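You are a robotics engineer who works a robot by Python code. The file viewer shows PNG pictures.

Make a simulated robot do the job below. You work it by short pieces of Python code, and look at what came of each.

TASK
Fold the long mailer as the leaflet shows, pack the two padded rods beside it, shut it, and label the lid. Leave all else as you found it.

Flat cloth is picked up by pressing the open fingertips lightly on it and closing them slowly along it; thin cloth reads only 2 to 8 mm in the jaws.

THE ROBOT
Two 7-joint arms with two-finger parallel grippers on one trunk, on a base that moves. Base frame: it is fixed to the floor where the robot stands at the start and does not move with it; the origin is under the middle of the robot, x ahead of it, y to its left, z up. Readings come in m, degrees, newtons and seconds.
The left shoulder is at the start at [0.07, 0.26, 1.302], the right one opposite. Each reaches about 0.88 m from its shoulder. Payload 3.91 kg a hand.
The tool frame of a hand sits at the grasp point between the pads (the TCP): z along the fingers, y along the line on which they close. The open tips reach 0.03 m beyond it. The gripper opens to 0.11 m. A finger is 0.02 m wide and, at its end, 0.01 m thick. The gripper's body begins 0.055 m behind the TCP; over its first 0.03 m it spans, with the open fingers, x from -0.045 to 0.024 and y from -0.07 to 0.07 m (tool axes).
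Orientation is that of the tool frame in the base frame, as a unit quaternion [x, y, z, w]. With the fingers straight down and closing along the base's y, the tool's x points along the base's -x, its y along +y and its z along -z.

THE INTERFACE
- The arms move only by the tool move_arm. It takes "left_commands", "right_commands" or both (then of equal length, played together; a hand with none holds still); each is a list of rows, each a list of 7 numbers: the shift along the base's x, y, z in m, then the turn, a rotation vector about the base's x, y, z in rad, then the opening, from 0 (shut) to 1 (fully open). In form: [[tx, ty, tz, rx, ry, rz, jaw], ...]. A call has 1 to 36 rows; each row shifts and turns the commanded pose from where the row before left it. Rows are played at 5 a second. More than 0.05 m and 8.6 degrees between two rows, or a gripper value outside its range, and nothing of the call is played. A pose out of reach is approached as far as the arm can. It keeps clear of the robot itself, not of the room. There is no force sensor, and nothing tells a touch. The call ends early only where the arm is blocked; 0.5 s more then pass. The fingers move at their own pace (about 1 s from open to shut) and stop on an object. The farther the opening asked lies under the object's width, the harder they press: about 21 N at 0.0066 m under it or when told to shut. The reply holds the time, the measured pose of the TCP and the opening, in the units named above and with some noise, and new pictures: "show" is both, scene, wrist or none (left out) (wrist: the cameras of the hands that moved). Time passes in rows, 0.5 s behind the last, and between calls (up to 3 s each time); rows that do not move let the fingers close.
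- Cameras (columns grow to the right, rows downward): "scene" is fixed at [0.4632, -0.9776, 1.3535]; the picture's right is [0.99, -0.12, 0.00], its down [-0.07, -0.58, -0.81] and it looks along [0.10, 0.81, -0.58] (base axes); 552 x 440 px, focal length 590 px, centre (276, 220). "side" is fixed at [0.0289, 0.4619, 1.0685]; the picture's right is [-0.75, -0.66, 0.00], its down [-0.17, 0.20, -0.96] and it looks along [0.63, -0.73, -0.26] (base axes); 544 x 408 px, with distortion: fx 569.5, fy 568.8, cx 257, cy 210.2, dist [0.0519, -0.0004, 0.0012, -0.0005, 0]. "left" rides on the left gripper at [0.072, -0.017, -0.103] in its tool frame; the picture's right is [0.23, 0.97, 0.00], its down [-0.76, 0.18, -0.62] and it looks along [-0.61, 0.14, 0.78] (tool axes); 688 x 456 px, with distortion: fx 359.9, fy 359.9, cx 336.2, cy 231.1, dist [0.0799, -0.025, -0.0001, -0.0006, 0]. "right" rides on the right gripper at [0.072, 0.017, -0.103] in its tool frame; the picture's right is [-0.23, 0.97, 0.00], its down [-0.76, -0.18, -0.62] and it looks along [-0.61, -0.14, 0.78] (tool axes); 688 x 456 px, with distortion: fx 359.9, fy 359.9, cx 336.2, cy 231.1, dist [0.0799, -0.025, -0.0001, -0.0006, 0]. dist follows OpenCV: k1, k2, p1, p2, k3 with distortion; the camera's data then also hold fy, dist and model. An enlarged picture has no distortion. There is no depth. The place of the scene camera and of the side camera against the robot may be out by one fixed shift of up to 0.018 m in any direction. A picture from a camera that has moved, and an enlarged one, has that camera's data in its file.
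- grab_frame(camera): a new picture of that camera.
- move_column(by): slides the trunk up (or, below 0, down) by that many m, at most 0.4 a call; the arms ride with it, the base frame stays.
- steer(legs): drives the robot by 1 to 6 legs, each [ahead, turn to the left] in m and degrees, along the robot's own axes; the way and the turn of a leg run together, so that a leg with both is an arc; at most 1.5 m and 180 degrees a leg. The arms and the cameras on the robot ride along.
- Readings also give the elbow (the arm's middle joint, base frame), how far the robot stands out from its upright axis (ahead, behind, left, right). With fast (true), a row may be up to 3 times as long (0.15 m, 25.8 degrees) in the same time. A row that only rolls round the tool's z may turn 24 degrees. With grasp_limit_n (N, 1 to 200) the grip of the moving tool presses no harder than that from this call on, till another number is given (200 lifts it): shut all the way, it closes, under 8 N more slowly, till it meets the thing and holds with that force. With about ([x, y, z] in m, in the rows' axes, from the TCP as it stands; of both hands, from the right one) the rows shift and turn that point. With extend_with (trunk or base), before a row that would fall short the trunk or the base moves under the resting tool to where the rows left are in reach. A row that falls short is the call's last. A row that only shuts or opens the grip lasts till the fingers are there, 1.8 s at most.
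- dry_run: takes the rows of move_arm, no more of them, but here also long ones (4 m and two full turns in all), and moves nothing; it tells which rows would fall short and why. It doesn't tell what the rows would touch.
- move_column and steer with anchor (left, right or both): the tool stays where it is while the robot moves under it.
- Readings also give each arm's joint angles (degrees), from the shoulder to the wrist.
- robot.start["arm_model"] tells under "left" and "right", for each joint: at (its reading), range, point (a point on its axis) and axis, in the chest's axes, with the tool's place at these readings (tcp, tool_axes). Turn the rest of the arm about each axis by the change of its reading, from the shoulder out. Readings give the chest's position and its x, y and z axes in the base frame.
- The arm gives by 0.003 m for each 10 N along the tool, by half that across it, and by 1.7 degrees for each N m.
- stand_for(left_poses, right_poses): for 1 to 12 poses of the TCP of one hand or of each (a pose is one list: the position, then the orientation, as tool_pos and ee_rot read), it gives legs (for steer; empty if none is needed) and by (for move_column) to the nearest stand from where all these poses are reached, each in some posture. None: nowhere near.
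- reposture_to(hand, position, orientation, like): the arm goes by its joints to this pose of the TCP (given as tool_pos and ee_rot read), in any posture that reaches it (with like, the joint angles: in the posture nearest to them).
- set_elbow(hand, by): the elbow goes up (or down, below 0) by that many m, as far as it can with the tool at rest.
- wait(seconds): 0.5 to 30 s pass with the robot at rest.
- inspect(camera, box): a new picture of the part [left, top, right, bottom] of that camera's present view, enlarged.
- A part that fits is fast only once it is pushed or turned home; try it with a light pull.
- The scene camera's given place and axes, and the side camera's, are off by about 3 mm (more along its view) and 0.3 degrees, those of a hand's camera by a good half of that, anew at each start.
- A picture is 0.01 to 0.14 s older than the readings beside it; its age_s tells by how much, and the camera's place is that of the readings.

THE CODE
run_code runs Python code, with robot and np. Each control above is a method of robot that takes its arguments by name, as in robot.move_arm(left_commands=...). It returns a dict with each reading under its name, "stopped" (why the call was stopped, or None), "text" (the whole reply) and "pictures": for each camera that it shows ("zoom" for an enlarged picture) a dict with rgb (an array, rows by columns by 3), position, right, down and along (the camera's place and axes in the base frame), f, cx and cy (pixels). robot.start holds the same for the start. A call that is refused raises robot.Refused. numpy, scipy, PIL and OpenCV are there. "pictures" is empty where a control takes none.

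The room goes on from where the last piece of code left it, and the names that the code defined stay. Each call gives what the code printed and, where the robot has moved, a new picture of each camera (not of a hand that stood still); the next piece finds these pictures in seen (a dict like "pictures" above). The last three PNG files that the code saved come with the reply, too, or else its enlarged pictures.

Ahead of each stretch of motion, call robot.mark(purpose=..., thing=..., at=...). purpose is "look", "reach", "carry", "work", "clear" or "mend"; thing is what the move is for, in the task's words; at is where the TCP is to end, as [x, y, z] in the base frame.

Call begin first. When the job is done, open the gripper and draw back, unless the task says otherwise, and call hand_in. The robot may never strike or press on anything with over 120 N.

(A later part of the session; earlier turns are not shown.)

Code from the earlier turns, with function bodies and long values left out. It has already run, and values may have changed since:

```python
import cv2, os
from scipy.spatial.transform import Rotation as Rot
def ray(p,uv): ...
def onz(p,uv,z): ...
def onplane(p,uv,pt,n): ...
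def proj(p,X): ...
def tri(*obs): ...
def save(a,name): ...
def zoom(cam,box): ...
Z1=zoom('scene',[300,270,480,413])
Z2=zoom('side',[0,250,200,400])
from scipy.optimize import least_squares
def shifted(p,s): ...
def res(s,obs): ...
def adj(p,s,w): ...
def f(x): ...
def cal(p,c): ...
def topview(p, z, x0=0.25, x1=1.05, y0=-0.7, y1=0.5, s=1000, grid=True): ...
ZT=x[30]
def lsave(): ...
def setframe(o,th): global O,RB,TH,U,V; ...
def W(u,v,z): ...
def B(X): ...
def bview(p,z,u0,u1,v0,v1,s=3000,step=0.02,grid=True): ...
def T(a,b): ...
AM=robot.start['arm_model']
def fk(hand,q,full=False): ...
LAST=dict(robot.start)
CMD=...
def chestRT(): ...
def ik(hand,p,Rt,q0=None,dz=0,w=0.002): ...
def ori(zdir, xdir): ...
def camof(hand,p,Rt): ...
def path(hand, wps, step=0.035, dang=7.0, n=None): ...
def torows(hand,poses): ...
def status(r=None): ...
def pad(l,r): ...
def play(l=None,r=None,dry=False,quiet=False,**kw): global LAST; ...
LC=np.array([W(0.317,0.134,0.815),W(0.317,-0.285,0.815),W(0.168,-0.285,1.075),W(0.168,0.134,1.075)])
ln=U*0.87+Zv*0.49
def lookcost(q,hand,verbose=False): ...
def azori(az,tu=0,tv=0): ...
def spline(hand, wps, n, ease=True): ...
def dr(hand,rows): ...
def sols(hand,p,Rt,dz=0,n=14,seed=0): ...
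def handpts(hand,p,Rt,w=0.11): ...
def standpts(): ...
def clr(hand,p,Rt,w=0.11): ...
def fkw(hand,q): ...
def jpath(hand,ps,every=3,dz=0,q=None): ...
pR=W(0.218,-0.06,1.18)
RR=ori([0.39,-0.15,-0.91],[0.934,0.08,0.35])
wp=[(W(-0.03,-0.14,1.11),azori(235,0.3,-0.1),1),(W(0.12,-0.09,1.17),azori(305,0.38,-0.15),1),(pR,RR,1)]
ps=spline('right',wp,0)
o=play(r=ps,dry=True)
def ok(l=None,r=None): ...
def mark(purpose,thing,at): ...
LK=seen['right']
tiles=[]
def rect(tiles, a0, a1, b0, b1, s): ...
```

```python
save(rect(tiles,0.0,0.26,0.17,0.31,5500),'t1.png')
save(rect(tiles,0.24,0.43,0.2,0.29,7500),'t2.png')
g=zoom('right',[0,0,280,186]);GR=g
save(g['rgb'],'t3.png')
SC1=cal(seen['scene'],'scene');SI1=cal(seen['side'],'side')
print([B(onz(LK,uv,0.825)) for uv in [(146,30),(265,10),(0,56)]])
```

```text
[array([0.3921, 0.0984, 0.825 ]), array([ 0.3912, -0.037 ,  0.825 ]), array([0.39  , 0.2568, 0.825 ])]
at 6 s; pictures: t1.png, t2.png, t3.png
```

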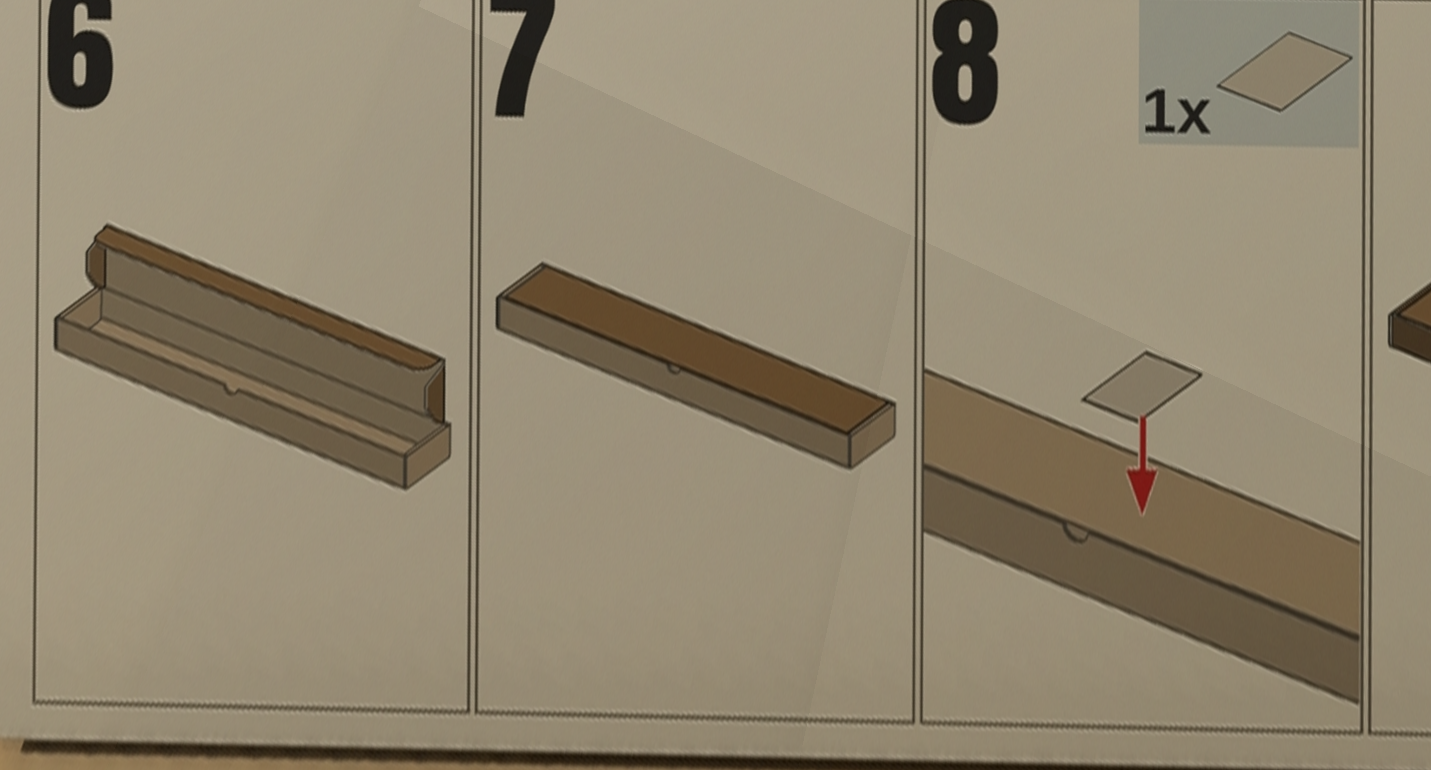

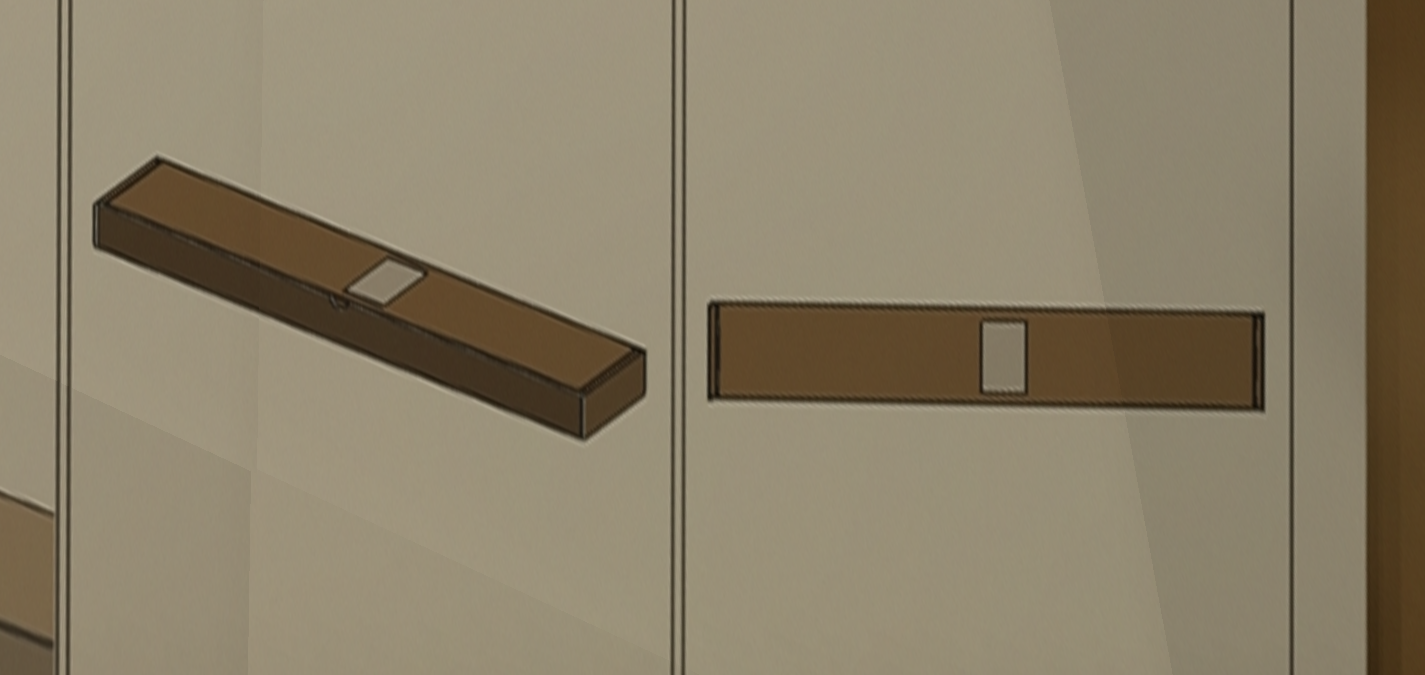

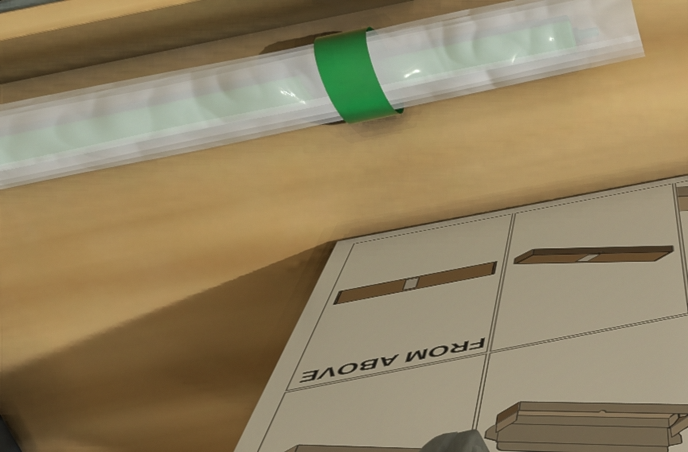

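```python
RF=azori(90,-0.05,0)
def family(hand,p,Rt,dz=0,j3s=(-60,-75,-90,-105,-120,-135,-145)):
    c,Rc=chestRT();c=c+[0,0,dz];pl=Rc.inv().apply(p-c);Rl=Rc.inv()*Rt;out=[]
    for j3 in j3s:
        best=None
        for j7 in(-120,0,120):
            def f(x):
                q=np.r_[x[:2],j3,x[2:]];t,r=fk(hand,q);return np.r_[(t-pl)*10,(r*Rl.inv()).as_rotvec()]
            s=least_squares(f,[75,10,70,-60,0,j7],x_scale=30,max_nfev=40)
            if best is None or s.cost<best.cost-1e-9: best=s
            if s.cost<1e-8: break
        x=best.x;x[5]=(x[5]+180)%360-180;q=np.r_[x[:2],j3,x[2:]];lo,hi=np.array(AM[hand]['range']).T
        out.append((q,best.cost,np.min(np.minimum(q-lo,hi-q)),B(c+Rc.apply(fk(hand,q,True)[2][3]))))
    return out
def showfam(hand,p,Rt,dz=0):
    for q,c,m,e in family(hand,p,Rt,dz):
        if c<1e-6: print('  ',np.round(q),'margin',round(m),'elb',np.round(e,2))
for z in(0.838,0.90):
    print(z);showfam('left',W(0.07,0.22,z),RF)
q0=np.array(LAST['left_joint angles']);q1=family('left',W(0.075,0.23,0.90),RF,j3s=(-120,))[0][0]
for t in np.linspace(0,1,11):
    p,Rt,P=fkw('left',q0+(q1-q0)*t);hp=np.array([B(x) for x in handpts('left',p,Rt)]);print(round(t,2),B(p),round(clr('left',p,Rt),3),hp.min(0),hp.max(0))
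```

```text
0.838
   [ 63.  -4. -60.  28. -80. -37.  35.] margin 4 elb [-0.07  0.39  1.15]
   [ 67.  -4. -75.  30. -79. -23.  42.] margin 5 elb [-0.07  0.39  1.16]
   [ 70.  -4. -90.  34. -76. -10.  50.] margin 8 elb [-0.06  0.39  1.17]
   [  74.   -4. -105.   40.  -70.    2.   59.] margin 14 elb [-0.06  0.39  1.19]
   [  78.   -5. -120.   46.  -62.   13.   69.] margin 18 elb [-0.05  0.38  1.21]
   [  83.   -6. -135.   52.  -49.   22.   81.] margin 12 elb [-0.05  0.38  1.23]
   [  86.   -8. -145.   56.  -39.   27.   90.] margin 2 elb [-0.05  0.37  1.25]
0.9
   [ 68.  -2. -60.  39. -92. -35.  49.] margin -8 elb [-0.06  0.4   1.17]
   [ 71.  -0. -75.  43. -88. -21.  54.] margin -4 elb [-0.05  0.41  1.19]
   [ 76.   0. -90.  48. -82.  -8.  60.] margin 2 elb [-0.04  0.41  1.21]
   [  81.    0. -105.   53.  -74.    5.   67.] margin 10 elb [-0.04  0.41  1.24]
   [  87.   -1. -120.   58.  -63.   15.   76.] margin 21 elb [-0.04  0.4   1.26]
   [  92.   -4. -135.   63.  -49.   24.   87.] margin 12 elb [-0.04  0.39  1.29]
   [  96.   -7. -145.   66.  -38.   28.   95.] margin 2 elb [-0.05  0.38  1.31]
0.0 [0.1132 0.1585 1.0019] 0.021 [0.0037 0.0801 0.9718] [0.1726 0.232  1.2319]
0.1 [0.1564 0.1261 1.0361] 0.022 [0.0169 0.0446 0.9968] [0.1997 0.1999 1.2678]
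0.2 [0.1807 0.0837 1.0707] 0.007 [0.0083 0.0051 1.0264] [0.2329 0.1656 1.2827]
0.3 [0.1839 0.0373 1.094 ] 0.004 [-0.0142 -0.0319  1.0463] [0.2453 0.1333 1.2803]
0.4 [ 0.1697 -0.0035  1.0973] 0.015 [-0.0294 -0.0649  1.0462] [0.2371 0.1278 1.2662]
0.5 [ 0.1454 -0.0284  1.0775] 0.028 [-0.0414 -0.0821  1.0229] [0.2159 0.1295 1.2447]
0.6 [ 0.1194 -0.029   1.0384] 0.005 [-0.042  -0.0711  0.9818] [0.1928 0.1408 1.2196]
0.7 [ 0.0983 -0.0003  0.9896] 0.034 [-0.0323 -0.0292  0.9342] [0.1722 0.1652 1.1933]
0.8 [0.085  0.057  0.9432] 0.019 [-0.0179  0.0308  0.8939] [0.1578 0.2037 1.1678]
0.9 [0.0784 0.1371 0.9108] 0.047 [-0.0071  0.099   0.8718] [0.1486 0.2687 1.1451]
1.0 [0.075 0.23  0.9  ] 0.068 [0.0066 0.182  0.8667] [0.1509 0.338  1.1321]
at 6 s; pictures: none, as the robot has not moved
```

```python
def tip2tcp(pt,Rt,off=(0,0,0.03)): return np.array(pt)-Rt.apply(off)
def lean(deg,toward=0,az=0):
    # fingers point down and 'deg' towards box azimuth 'toward'; tool x at azimuth az before leaning
    a=np.radians(toward);ax=RB.apply([np.sin(a),-np.cos(a),0])
    return Rot.from_rotvec(ax*np.radians(deg))*azori(az)
RH=lean(42,0,0);print(RB.inv().apply(RH.apply([0,0,1])),RB.inv().apply(RH.apply([1,0,0])))
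pH=tip2tcp(W(0.005,0.09,0.811+0.015),RH,(-0.01,0,0.03))
pF=W(0.072,0.225,0.858)
def resample(ps,n,hand):
    from scipy.spatial.transform import Slerp
    a=[tuple(CMD[hand])]+ps;s=np.arange(len(a));t=np.linspace(0,len(ps),n+1)[1:]
    P=np.array([x[0] for x in a]);fr=Slerp(s,Rot.concatenate([x[1] for x in a]))
    return [(np.array([np.interp(x,s,P[:,k]) for k in range(3)]),fr(x),float(np.interp(x,s,[y[2] for y in a]))) for x in t]
pl=spline('left',[(W(0.095,0.20,0.90),azori(170),0.9),(pF,RF,0.73)],14)
pr=spline('right',[(W(0.08,-0.04,1.16),lean(30,0,0),1),(W(0.0,0.03,0.98),lean(38,0,0),1),(pH,RH,1)],16)
play(pl,pr,dry=True);play(pl,None,dry=True);play(None,pr,dry=True)
print(min(clr('right',p,R) for p,R,j in pr),min(clr('left',p,R) for p,R,j in pl))
jpath('right',pr);jpath('left',pl)
```

```text
[ 0.6691 -0.     -0.7431] [ 0.7431 -0.      0.6691]
16 rows: every row is in reach
14 rows: every row is in reach
16 rows: every row is in reach
0.0639881045820998 0.02578615466654152
1 [ 115.    4. -134.   54.  -53.   23.  -47.] 0.0 elb [-0.17 -0.07  1.44] stand 0.065
4 [ 121.   20. -127.   91.  -49.    3.  -31.] 0.0 elb [-0.22 -0.16  1.47] stand 0.084
7 [ 118.   24. -127.  108.  -47.  -13.  -22.] 0.0 elb [-0.23 -0.19  1.45] stand 0.105
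10 [ 107.   20. -129.  114.  -44.  -33.  -17.] 0.0 elb [-0.19 -0.17  1.39] stand 0.151
13 [  95.   14. -132.  110.  -39.  -46.  -17.] 0.0 elb [-0.16 -0.14  1.31] stand 0.155
16 [  84.    7. -136.  100.  -30.  -53.  -22.] 0.0 elb [-0.15 -0.09  1.24] stand 0.125
1 [  47.  -16.  -17.   60.    5. -109.   19.] 0.0 elb [-0.14  0.35  1.08] stand 0.026
4 [  40.  -13.  -16.   63.    2. -104.   14.] 0.0 elb [-0.17  0.37  1.04] stand 0.061
7 [  37.  -13.  -12.   64.   -8. -104.   -1.] 0.0 elb [-0.18  0.38  1.03] stand 0.07
10 [  36.  -13.   -8.   64.  -18. -104.  -16.] 0.0 elb [-0.18  0.38  1.02] stand 0.08
13 [  36.  -13.   -5.   62.  -28. -104.  -31.] 0.0 elb [-0.18  0.38  1.02] stand 0.079
14 [  37.  -13.   -4.   62.  -31. -104.  -36.] 0.0 elb [-0.18  0.38  1.02] stand 0.077
at 6 s; pictures: scene, side
```

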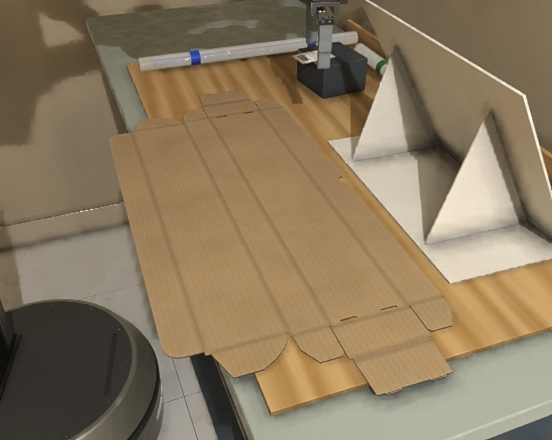

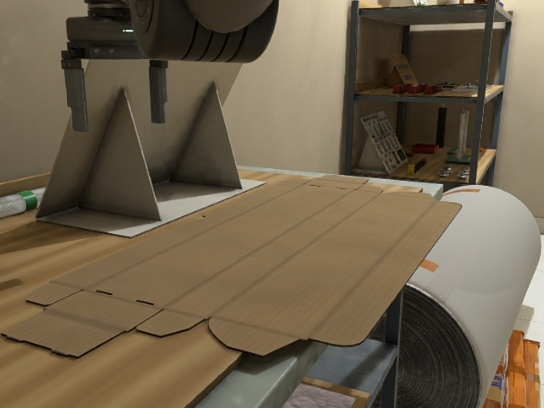

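```python
mark('reach','long mailer, front wall',pF)
play(pl,pr)
o=robot.set_elbow(hand='left',by=0.19);LAST=o;status()
```

```text
left box [0.0716 0.2259 0.8584] err(mm,box) [-0.4  0.9  0.4] rot [ 0.  -0.3 -0. ] w 0.0802 q [45.6, -11.7, 2.7, 44.4, -73.0, -99.7, 2.5] elb [-0.1318  0.3821  1.0648]
right box [-0.0076  0.0908  0.8548] err(mm,box) [ 0.1  0.8 -0.2] rot [0.  0.  0.2] w 0.11 q [76.6, 13.9, -123.6, 99.1, -31.4, -56.3, -35.0] elb [-0.1779 -0.1317  1.2011]
t 11.2 stopped None chest [0.0008, 0.0001, 1.3006]
left box [0.072  0.2258 0.8582] err(mm,box) [-0.   0.8  0.2] rot [ 0.3 -0.3  0.1] w 0.0802 q [52.8, -7.4, -13.1, 33.9, -83.7, -83.0, 19.9] elb [-0.1001  0.3958  1.1009]
right box [-0.0074  0.0908  0.855 ] err(mm,box) [0.3 0.8 0. ] rot [0.  0.  0.2] w 0.11 q [76.6, 13.9, -123.7, 99.1, -31.2, -56.2, -35.1] elb [-0.1765 -0.1308  1.1998]
t 12.2 stopped None chest [0.0019, -0.0002, 1.3008]
at 12 s; pictures: scene, right, left, side
```

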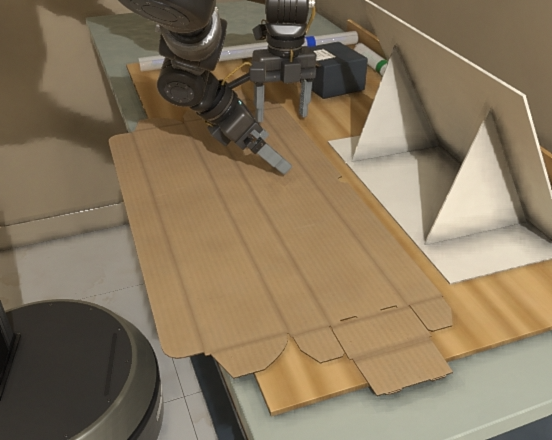

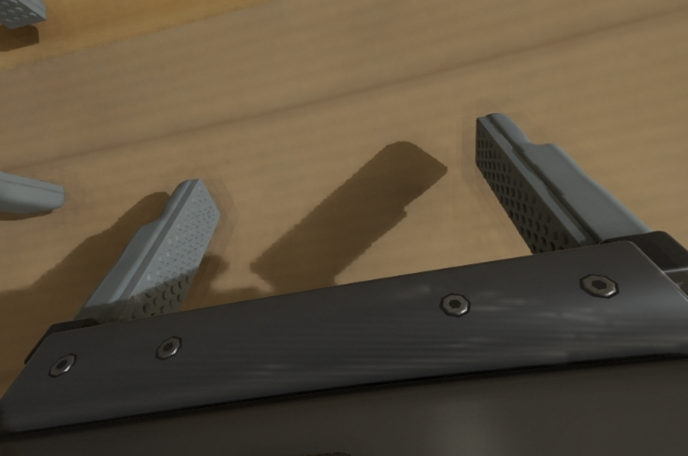

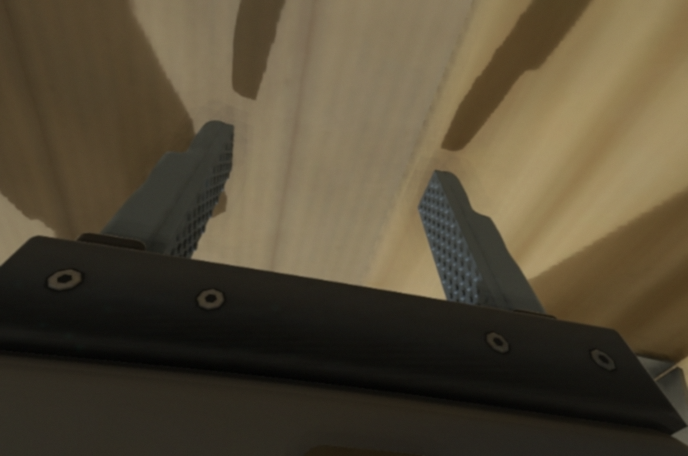

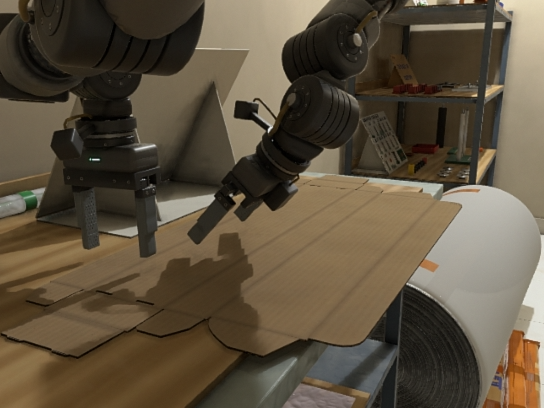

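```python
a=seen['left'];b=seen['right']
save(np.hstack([bview(a,ZT,0.03,0.14,0.16,0.31,4000,0.01),bview(b,ZT,0.03,0.14,0.08,0.23,4000,0.01)]),'t1.png')
z1=zoom('left',[380,120,500,240]);save(z1['rgb'],'t2.png')
z2=zoom('side',[60,190,180,280]);save(z2['rgb'],'t3.png')
```

```text
at 12 s; pictures: t1.png, t2.png, t3.png
```

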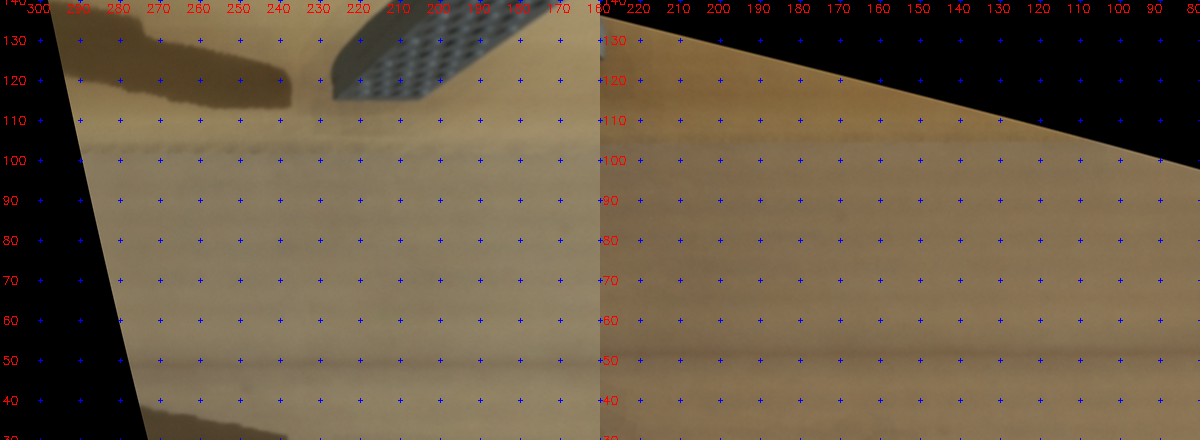

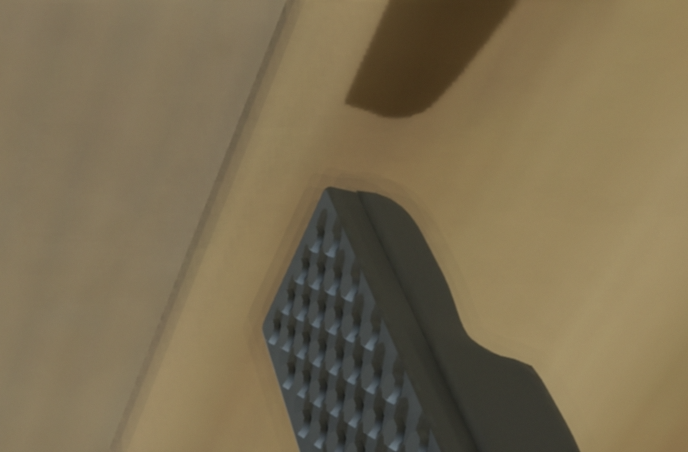

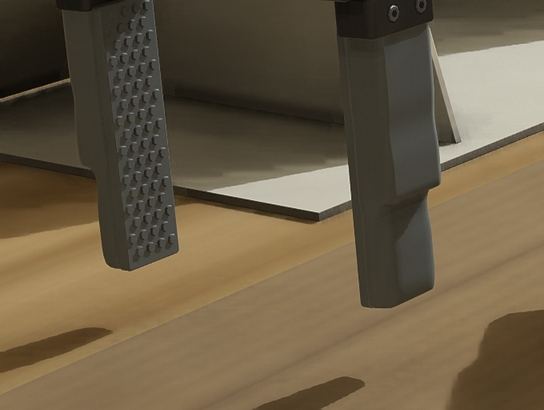

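```python
def padL(u,v,z,Rt,w):  # TCP for the left far pad's lower edge (tool +y finger) at box (u,v,z)
    return W(u,v,z)-Rt.apply([0,w/2,0.03])
print(RB.inv().apply(RF.apply([0,1,0])))
pF=padL(0.108,0.225,0.8112,RF,0.0803)
pH=tip2tcp(W(0.005,0.09,0.811-0.004),RH,(-0.01,0,0.03))
mark('reach','long mailer, front wall',pF)
play(path('left',[(pF,RF,0.73,3)]),path('right',[(pH,RH,1,3)]))
o=robot.set_elbow(hand='left',by=0.12);LAST=o;status()
```

```text
[ 0.9988 -0.     -0.0499]
left box [0.0693 0.2236 0.8437] err(mm,box) [-0.  -1.4  0.5] rot [ 0.1 -0.3 -0.1] w 0.0802 q [51.3, -6.9, -15.4, 34.6, -78.9, -80.9, 16.1] elb [-0.1038  0.4021  1.0937]
right box [-0.0097  0.0901  0.8409] err(mm,box) [-2.1  0.1  4.9] rot [ 0.  -0.4  0.2] w 0.1097 q [75.5, 13.2, -125.8, 97.0, -26.7, -56.4, -37.5] elb [-0.1759 -0.1264  1.1906]
t 13.3 stopped None chest [-0.0015, 0.0002, 1.3028]
left box [0.0681 0.2244 0.8433] err(mm,box) [-1.3 -0.6  0.1] rot [ 0.  -0.3 -0.2] w 0.0802 q [78.1, -3.1, -116.9, 47.2, -63.6, 10.5, 67.7] elb [-0.0527  0.3897  1.2086]
right box [-0.0097  0.0901  0.8408] err(mm,box) [-2.1  0.1  4.8] rot [ 0.  -0.4  0.2] w 0.1097 q [75.3, 13.1, -126.0, 96.8, -26.3, -56.3, -37.7] elb [-0.1766 -0.1233  1.1926]
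t 15.9 stopped None chest [-0.0015, -0.0006, 1.3032]
at 16 s; pictures: scene, right, left, side
```

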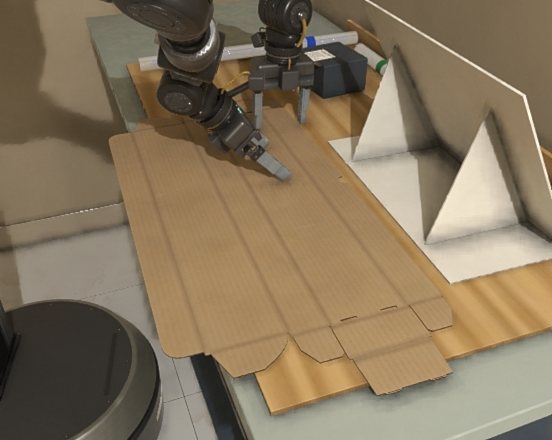

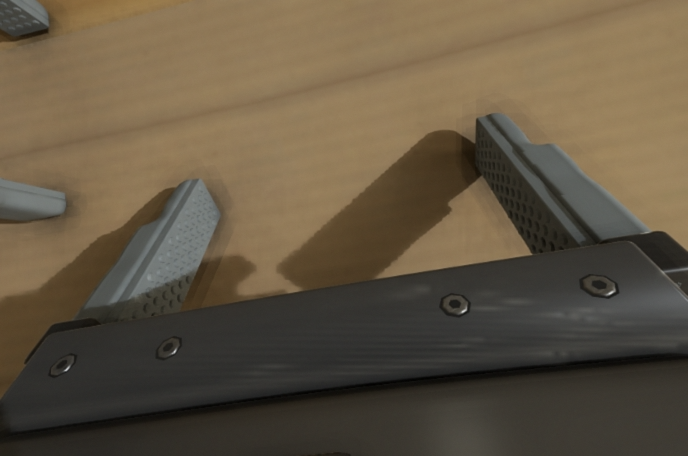

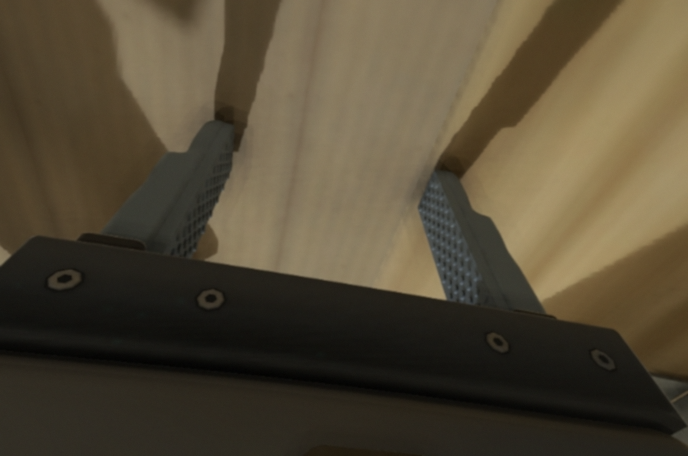

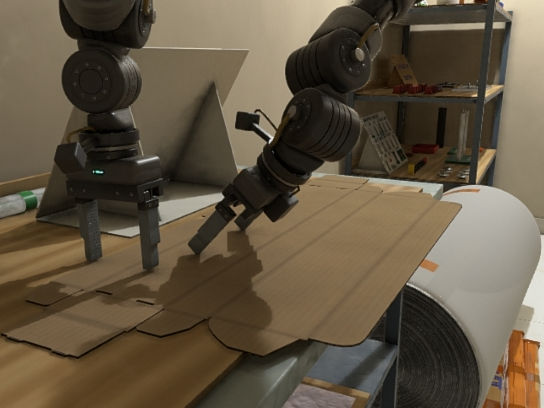

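```python
z1=zoom('left',[370,130,490,230]);save(z1['rgb'],'t1.png')
z2=zoom('side',[70,220,170,295]);save(z2['rgb'],'t2.png')
save(bview(z1,0.8115,0.07,0.13,0.19,0.26,8000,0.005),'t3.png')
def tool(h,off,r=None):
    r=r or LAST;return B(np.array(r[h+'_tool_pos'])+Rot.from_quat(r[h+'_ee_rot']).apply(off))
print(tool('left',[0.01,0.0401,0.03]),tool('left',[-0.01,0.0401,0.03]),tool('left',[0,-0.0401,0.03]),tool('right',[-0.01,0.055,0.03]))
print(proj(z1,W(*tool('left',[0.01,0.0401,0.03]))),proj(z1,W(*tool('left',[-0.01,0.0401,0.03]))))
```

```text
[0.1069 0.2343 0.8116] [0.1068 0.2143 0.8116] [0.0267 0.2246 0.8151] [0.0033 0.0351 0.8119]
[[374.3611 179.7064]] [[294.1782 353.6933]]
at 16 s; pictures: t1.png, t2.png, t3.png
```

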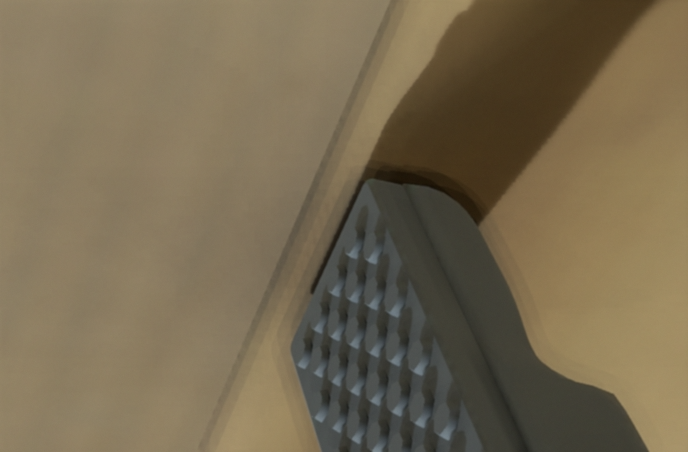

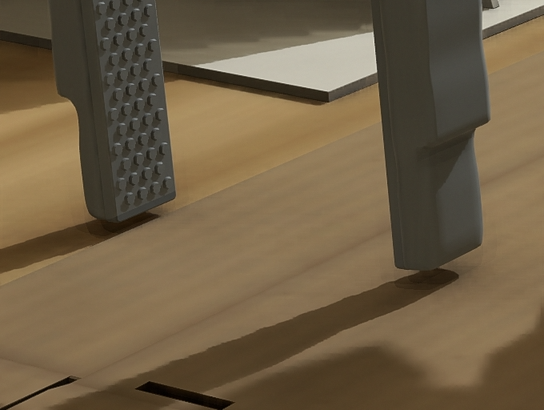

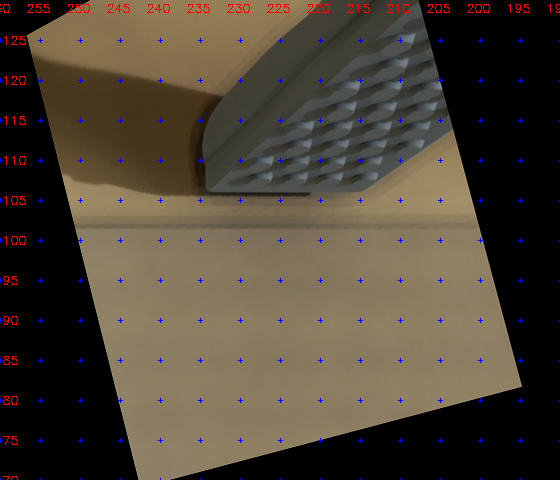

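```python
p1=padL(0.1065,0.225,0.8078,RF,0.0803);p2=padL(0.0975,0.225,0.8080,RF,0.0803)
mark('work','long mailer, front wall',p2)
play(path('left',[(p1,RF,0.73,1),(p2,RF,0.73,3)]))
print(tool('left',[0,LAST['left_gripper_width']/2,0.03]),tool('right',[-0.01,0.055,0.03]))
z1=zoom('left',[370,130,490,230]);z2=zoom('side',[70,220,170,295])
```

```text
left box [0.0627 0.2245 0.8409] err(mm,box) [ 3.8 -0.5  0.9] rot [ 0.  -1.1 -0. ] w 0.0819 q [77.8, -1.8, -115.6, 50.8, -63.4, 7.4, 69.5] elb [-0.0497  0.397   1.2132]
right box [-0.0102  0.0902  0.841 ] err(mm,box) [-2.5  0.2  5. ] rot [ 0.  -0.4  0.2] w 0.11 q [75.4, 13.2, -126.0, 97.0, -26.5, -56.3, -37.6] elb [-0.1766 -0.1233  1.1926]
t 17.1 stopped None chest [-0.0, -0.0001, 1.3031]
[0.1027 0.2245 0.8096] [0.0028 0.0352 0.8121]
at 17 s; pictures: scene, left, side, 082_zoom.png, 083_zoom.png
```

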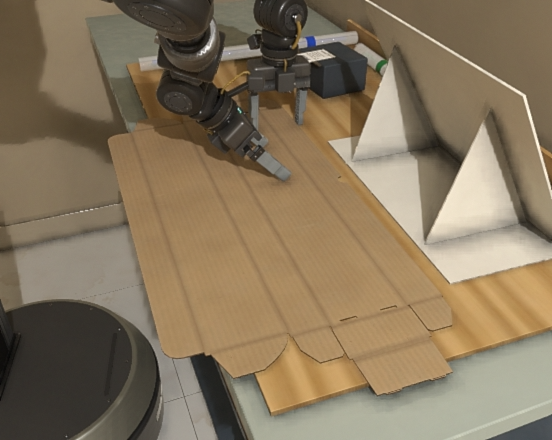

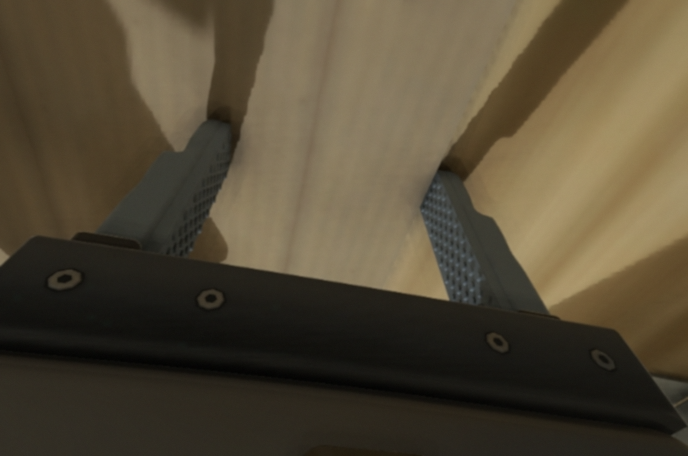

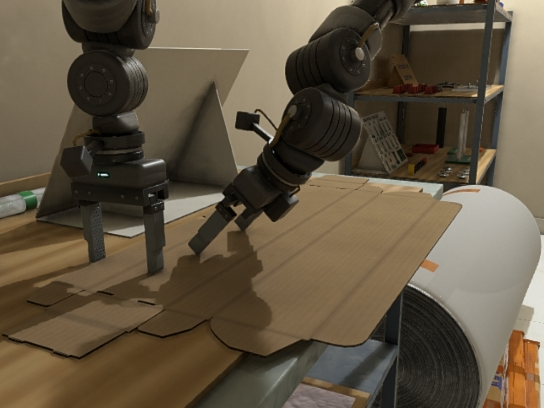

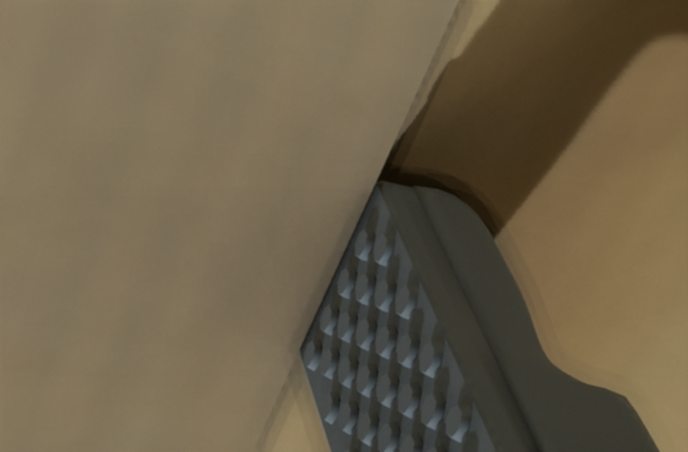

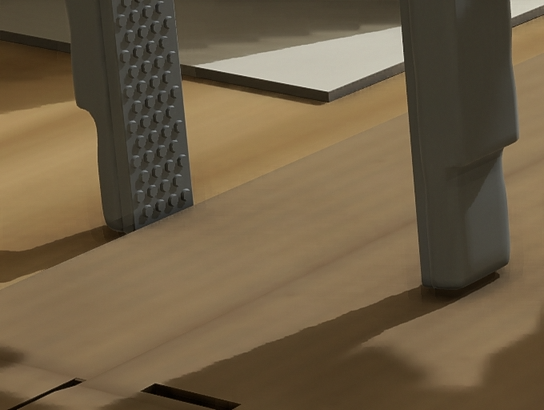

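```python
uc,zc=0.0505,0.8105
wp=[]
for th,R in [(8,0.0468),(22,0.0465),(38,0.046),(55,0.0455)]:
    a=np.radians(th);wp.append((padL(uc+R*np.cos(a),0.225,zc-0.001+R*np.sin(a),RF,0.0803),RF,0.73,1))
mark('work','long mailer, front wall',wp[-1][0])
play(path('left',wp))
print(tool('left',[0,LAST['left_gripper_width']/2,0.03]),tool('right',[-0.01,0.055,0.03]))
z2=zoom('side',[10,170,210,320]);z3=zoom('scene',[360,260,480,356])
```

```text
left box [0.0386 0.2244 0.881 ] err(mm,box) [ 0.6 -0.6  2.3] rot [ 0.1 -0.4 -0.1] w 0.0799 q [81.4, 2.3, -110.7, 64.2, -68.0, 3.6, 76.4] elb [-0.0362  0.4233  1.234 ]
right box [-0.0089  0.0905  0.84  ] err(mm,box) [-1.2  0.5  4. ] rot [ 0.  -0.4  0.2] w 0.11 q [75.4, 13.2, -126.0, 96.9, -26.4, -56.3, -37.7] elb [-0.1766 -0.1233  1.1926]
t 18.5 stopped None chest [-0.0005, -0.0003, 1.3031]
[0.0772 0.2245 0.8493] [0.0041 0.0356 0.8111]
at 18 s; pictures: scene, left, side, 086_zoom.png, 087_zoom.png
```

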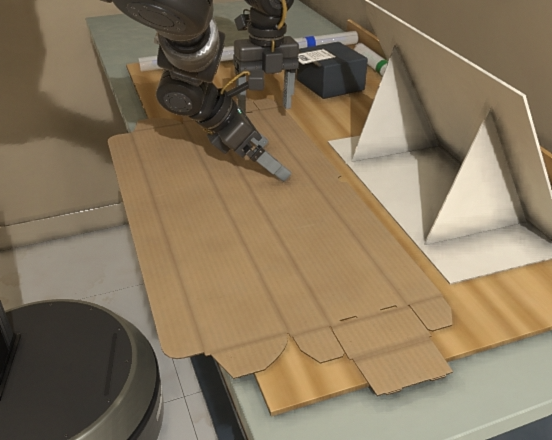

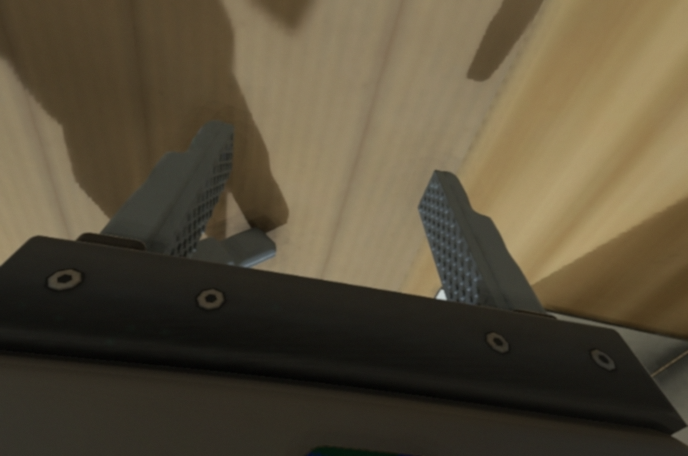

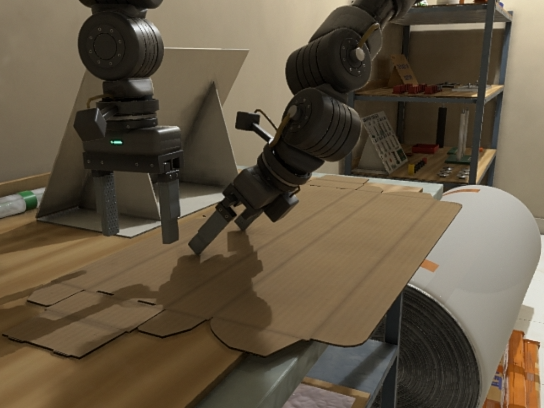

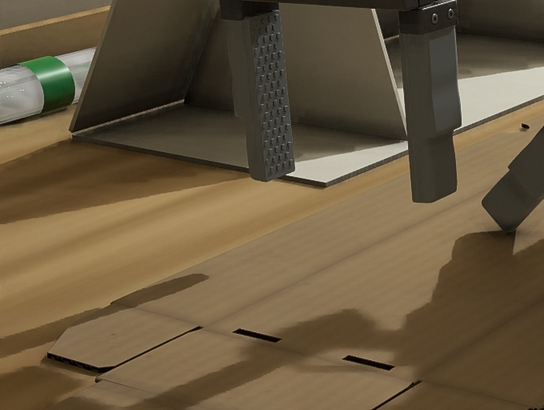

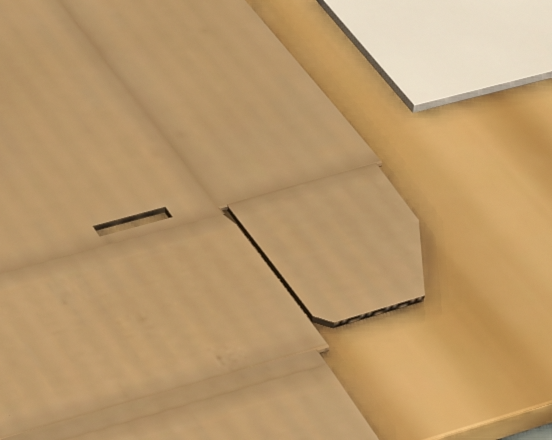

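```python
n1=zoom('side',[0,250,200,400]);n2=zoom('scene',[300,270,480,413])
def cmp(a,b):
    ga=cv2.cvtColor(a['rgb'],cv2.COLOR_RGB2GRAY);gb=cv2.cvtColor(b['rgb'],cv2.COLOR_RGB2GRAY)
    return cv2.resize(np.stack([ga,gb,gb],2),None,fx=2,fy=2,interpolation=cv2.INTER_CUBIC)
save(cmp(Z2,n1)[100:500,0:900],'t1.png');save(cmp(Z1,n2)[100:600,400:1104],'t2.png')
save(zoom('side',[15,270,105,338])['rgb'],'t3.png')
```

```text
at 18 s; pictures: t1.png, t2.png, t3.png
```

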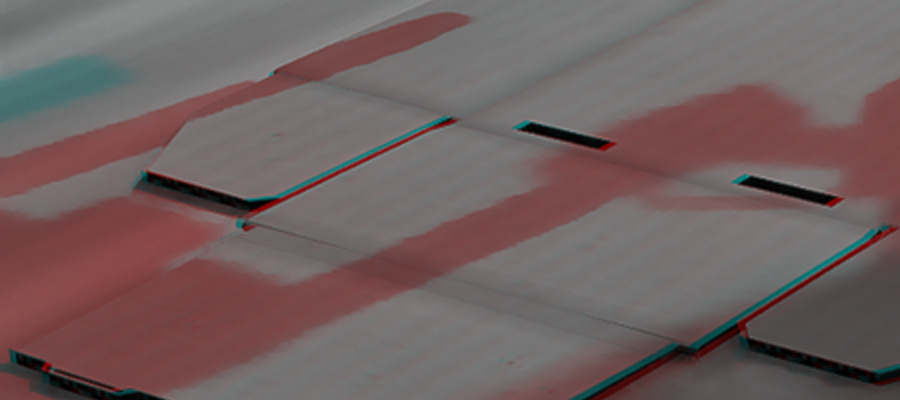

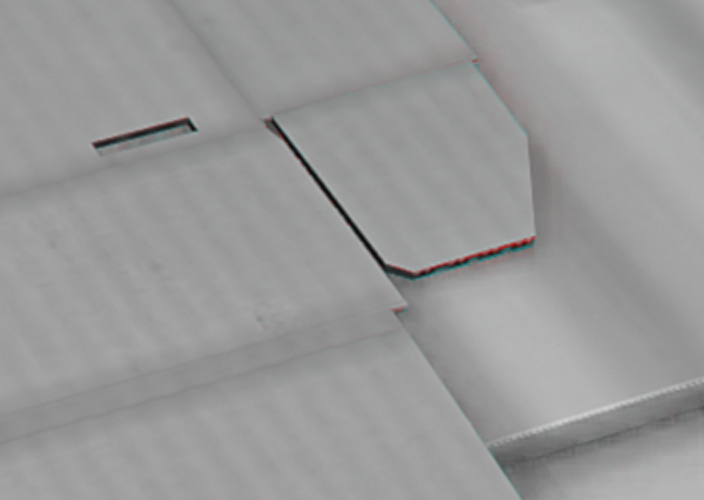

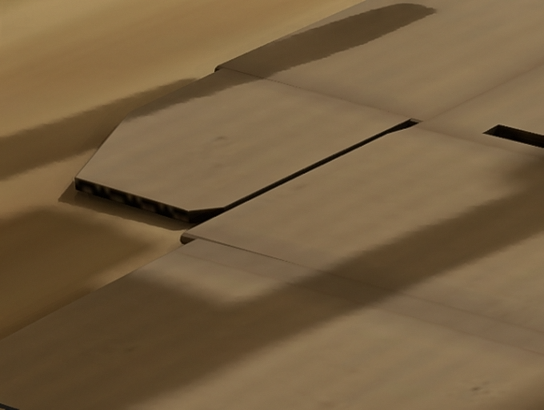

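```python
p0=padL(0.106,0.22,0.822,RF,0.0803);p1=padL(0.1035,0.22,0.8085,RF,0.0803)
pH=tip2tcp(W(0.007,0.09,0.811-0.0075),RH,(-0.01,0,0.03))
mark('mend','long mailer, front wall',p1)
play(path('left',[(p0,RF,0.73,2),(p1,RF,0.73,2)]),path('right',[(pH,RH,1,2)]))
print(tool('left',[0,LAST['left_gripper_width']/2,0.03]),tool('right',[-0.01,0.055,0.03]))
z1=zoom('left',[370,130,490,230]);z2=zoom('side',[70,220,170,295])
save(bview(z1,0.8128,0.07,0.13,0.19,0.26,8000,0.005),'t3.png');save(z1['rgb'],'t1.png');save(z2['rgb'],'t2.png')
```

```text
left box [0.0649 0.2211 0.8409] err(mm,box) [-0.   1.1  0.4] rot [ 0.  -0.3 -0. ] w 0.0799 q [77.1, -3.8, -115.6, 45.5, -64.3, 9.7, 66.6] elb [-0.0579  0.388   1.2046]
right box [-0.009   0.0906  0.8398] err(mm,box) [-3.3  0.6  7.3] rot [-0.1 -0.7  0.1] w 0.11 q [75.3, 13.1, -126.2, 96.6, -25.8, -56.2, -38.1] elb [-0.1763 -0.1244  1.1894]
t 20.3 stopped None chest [-0.0036, -0.001, 1.3028]
[0.1035 0.2211 0.8092] [0.0042 0.0356 0.8111]
at 20 s; pictures: scene, left, side, t3.png, t1.png, t2.png
```

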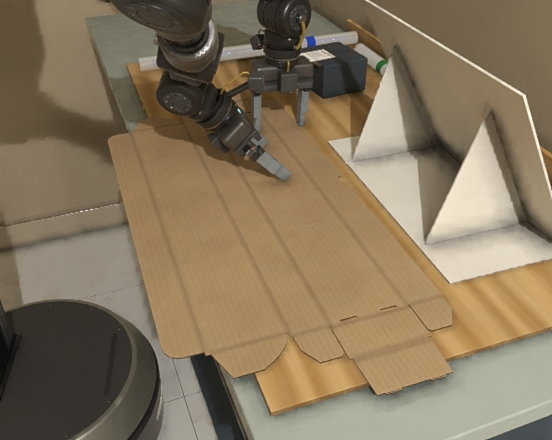

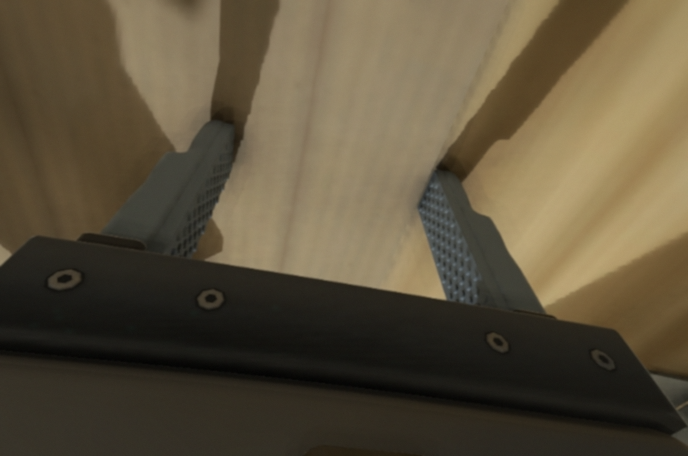

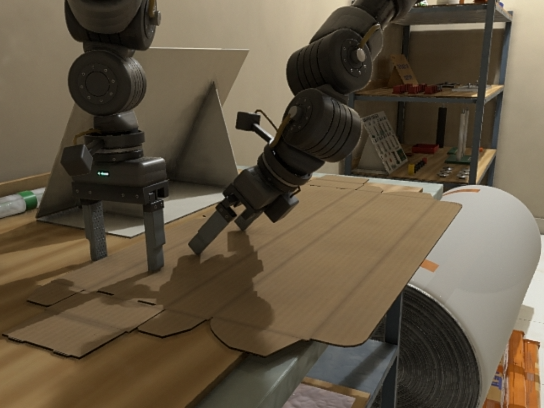

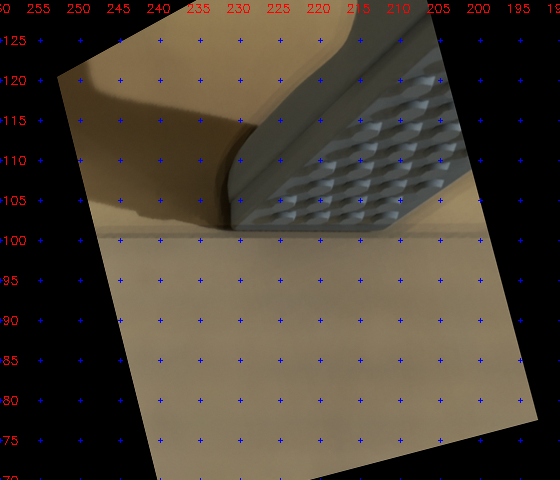

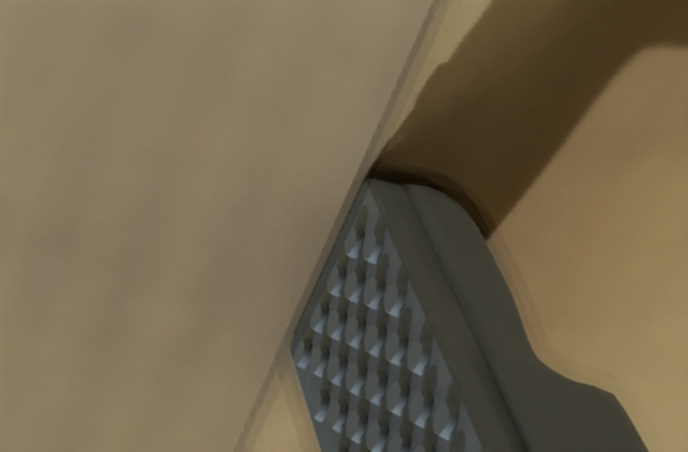

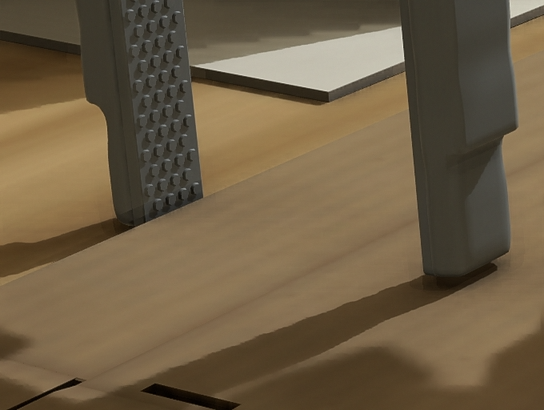

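```python
uc,zc=0.049,0.8095
wp=[(padL(0.0945,0.22,0.8082,RF,0.0803),RF,0.73,3)]
for th,R in [(2,0.0448),(8,0.0442),(15,0.0436),(23,0.043),(32,0.0424)]:
    a=np.radians(th);wp.append((padL(uc+R*np.cos(a),0.22,zc+R*np.sin(a),RF,0.0803),RF,0.73,1))
mark('work','long mailer, front wall',wp[-1][0])
play(path('left',wp))
print(tool('left',[0,LAST['left_gripper_width']/2,0.03]),tool('right',[-0.01,0.055,0.03]))
z2=zoom('side',[10,190,190,325]);z3=zoom('scene',[360,260,480,356])
```

```text
left box [0.0471 0.2198 0.8642] err(mm,box) [ 0.7 -0.2  0.3] rot [-0.  -0.2 -0. ] w 0.08 q [80.4, -0.3, -113.9, 57.8, -65.5, 6.7, 73.8] elb [-0.0435  0.4091  1.2265]
right box [-0.009   0.0906  0.8398] err(mm,box) [-3.3  0.6  7.3] rot [-0.1 -0.7  0.1] w 0.11 q [75.3, 13.1, -126.1, 96.7, -26.0, -56.3, -38.0] elb [-0.1797 -0.1279  1.1889]
t 22.3 stopped None chest [-0.0022, -0.0009, 1.3031]
[0.0857 0.2198 0.8324] [0.0042 0.0356 0.8111]
at 22 s; pictures: scene, left, side, 097_zoom.png, 098_zoom.png
```

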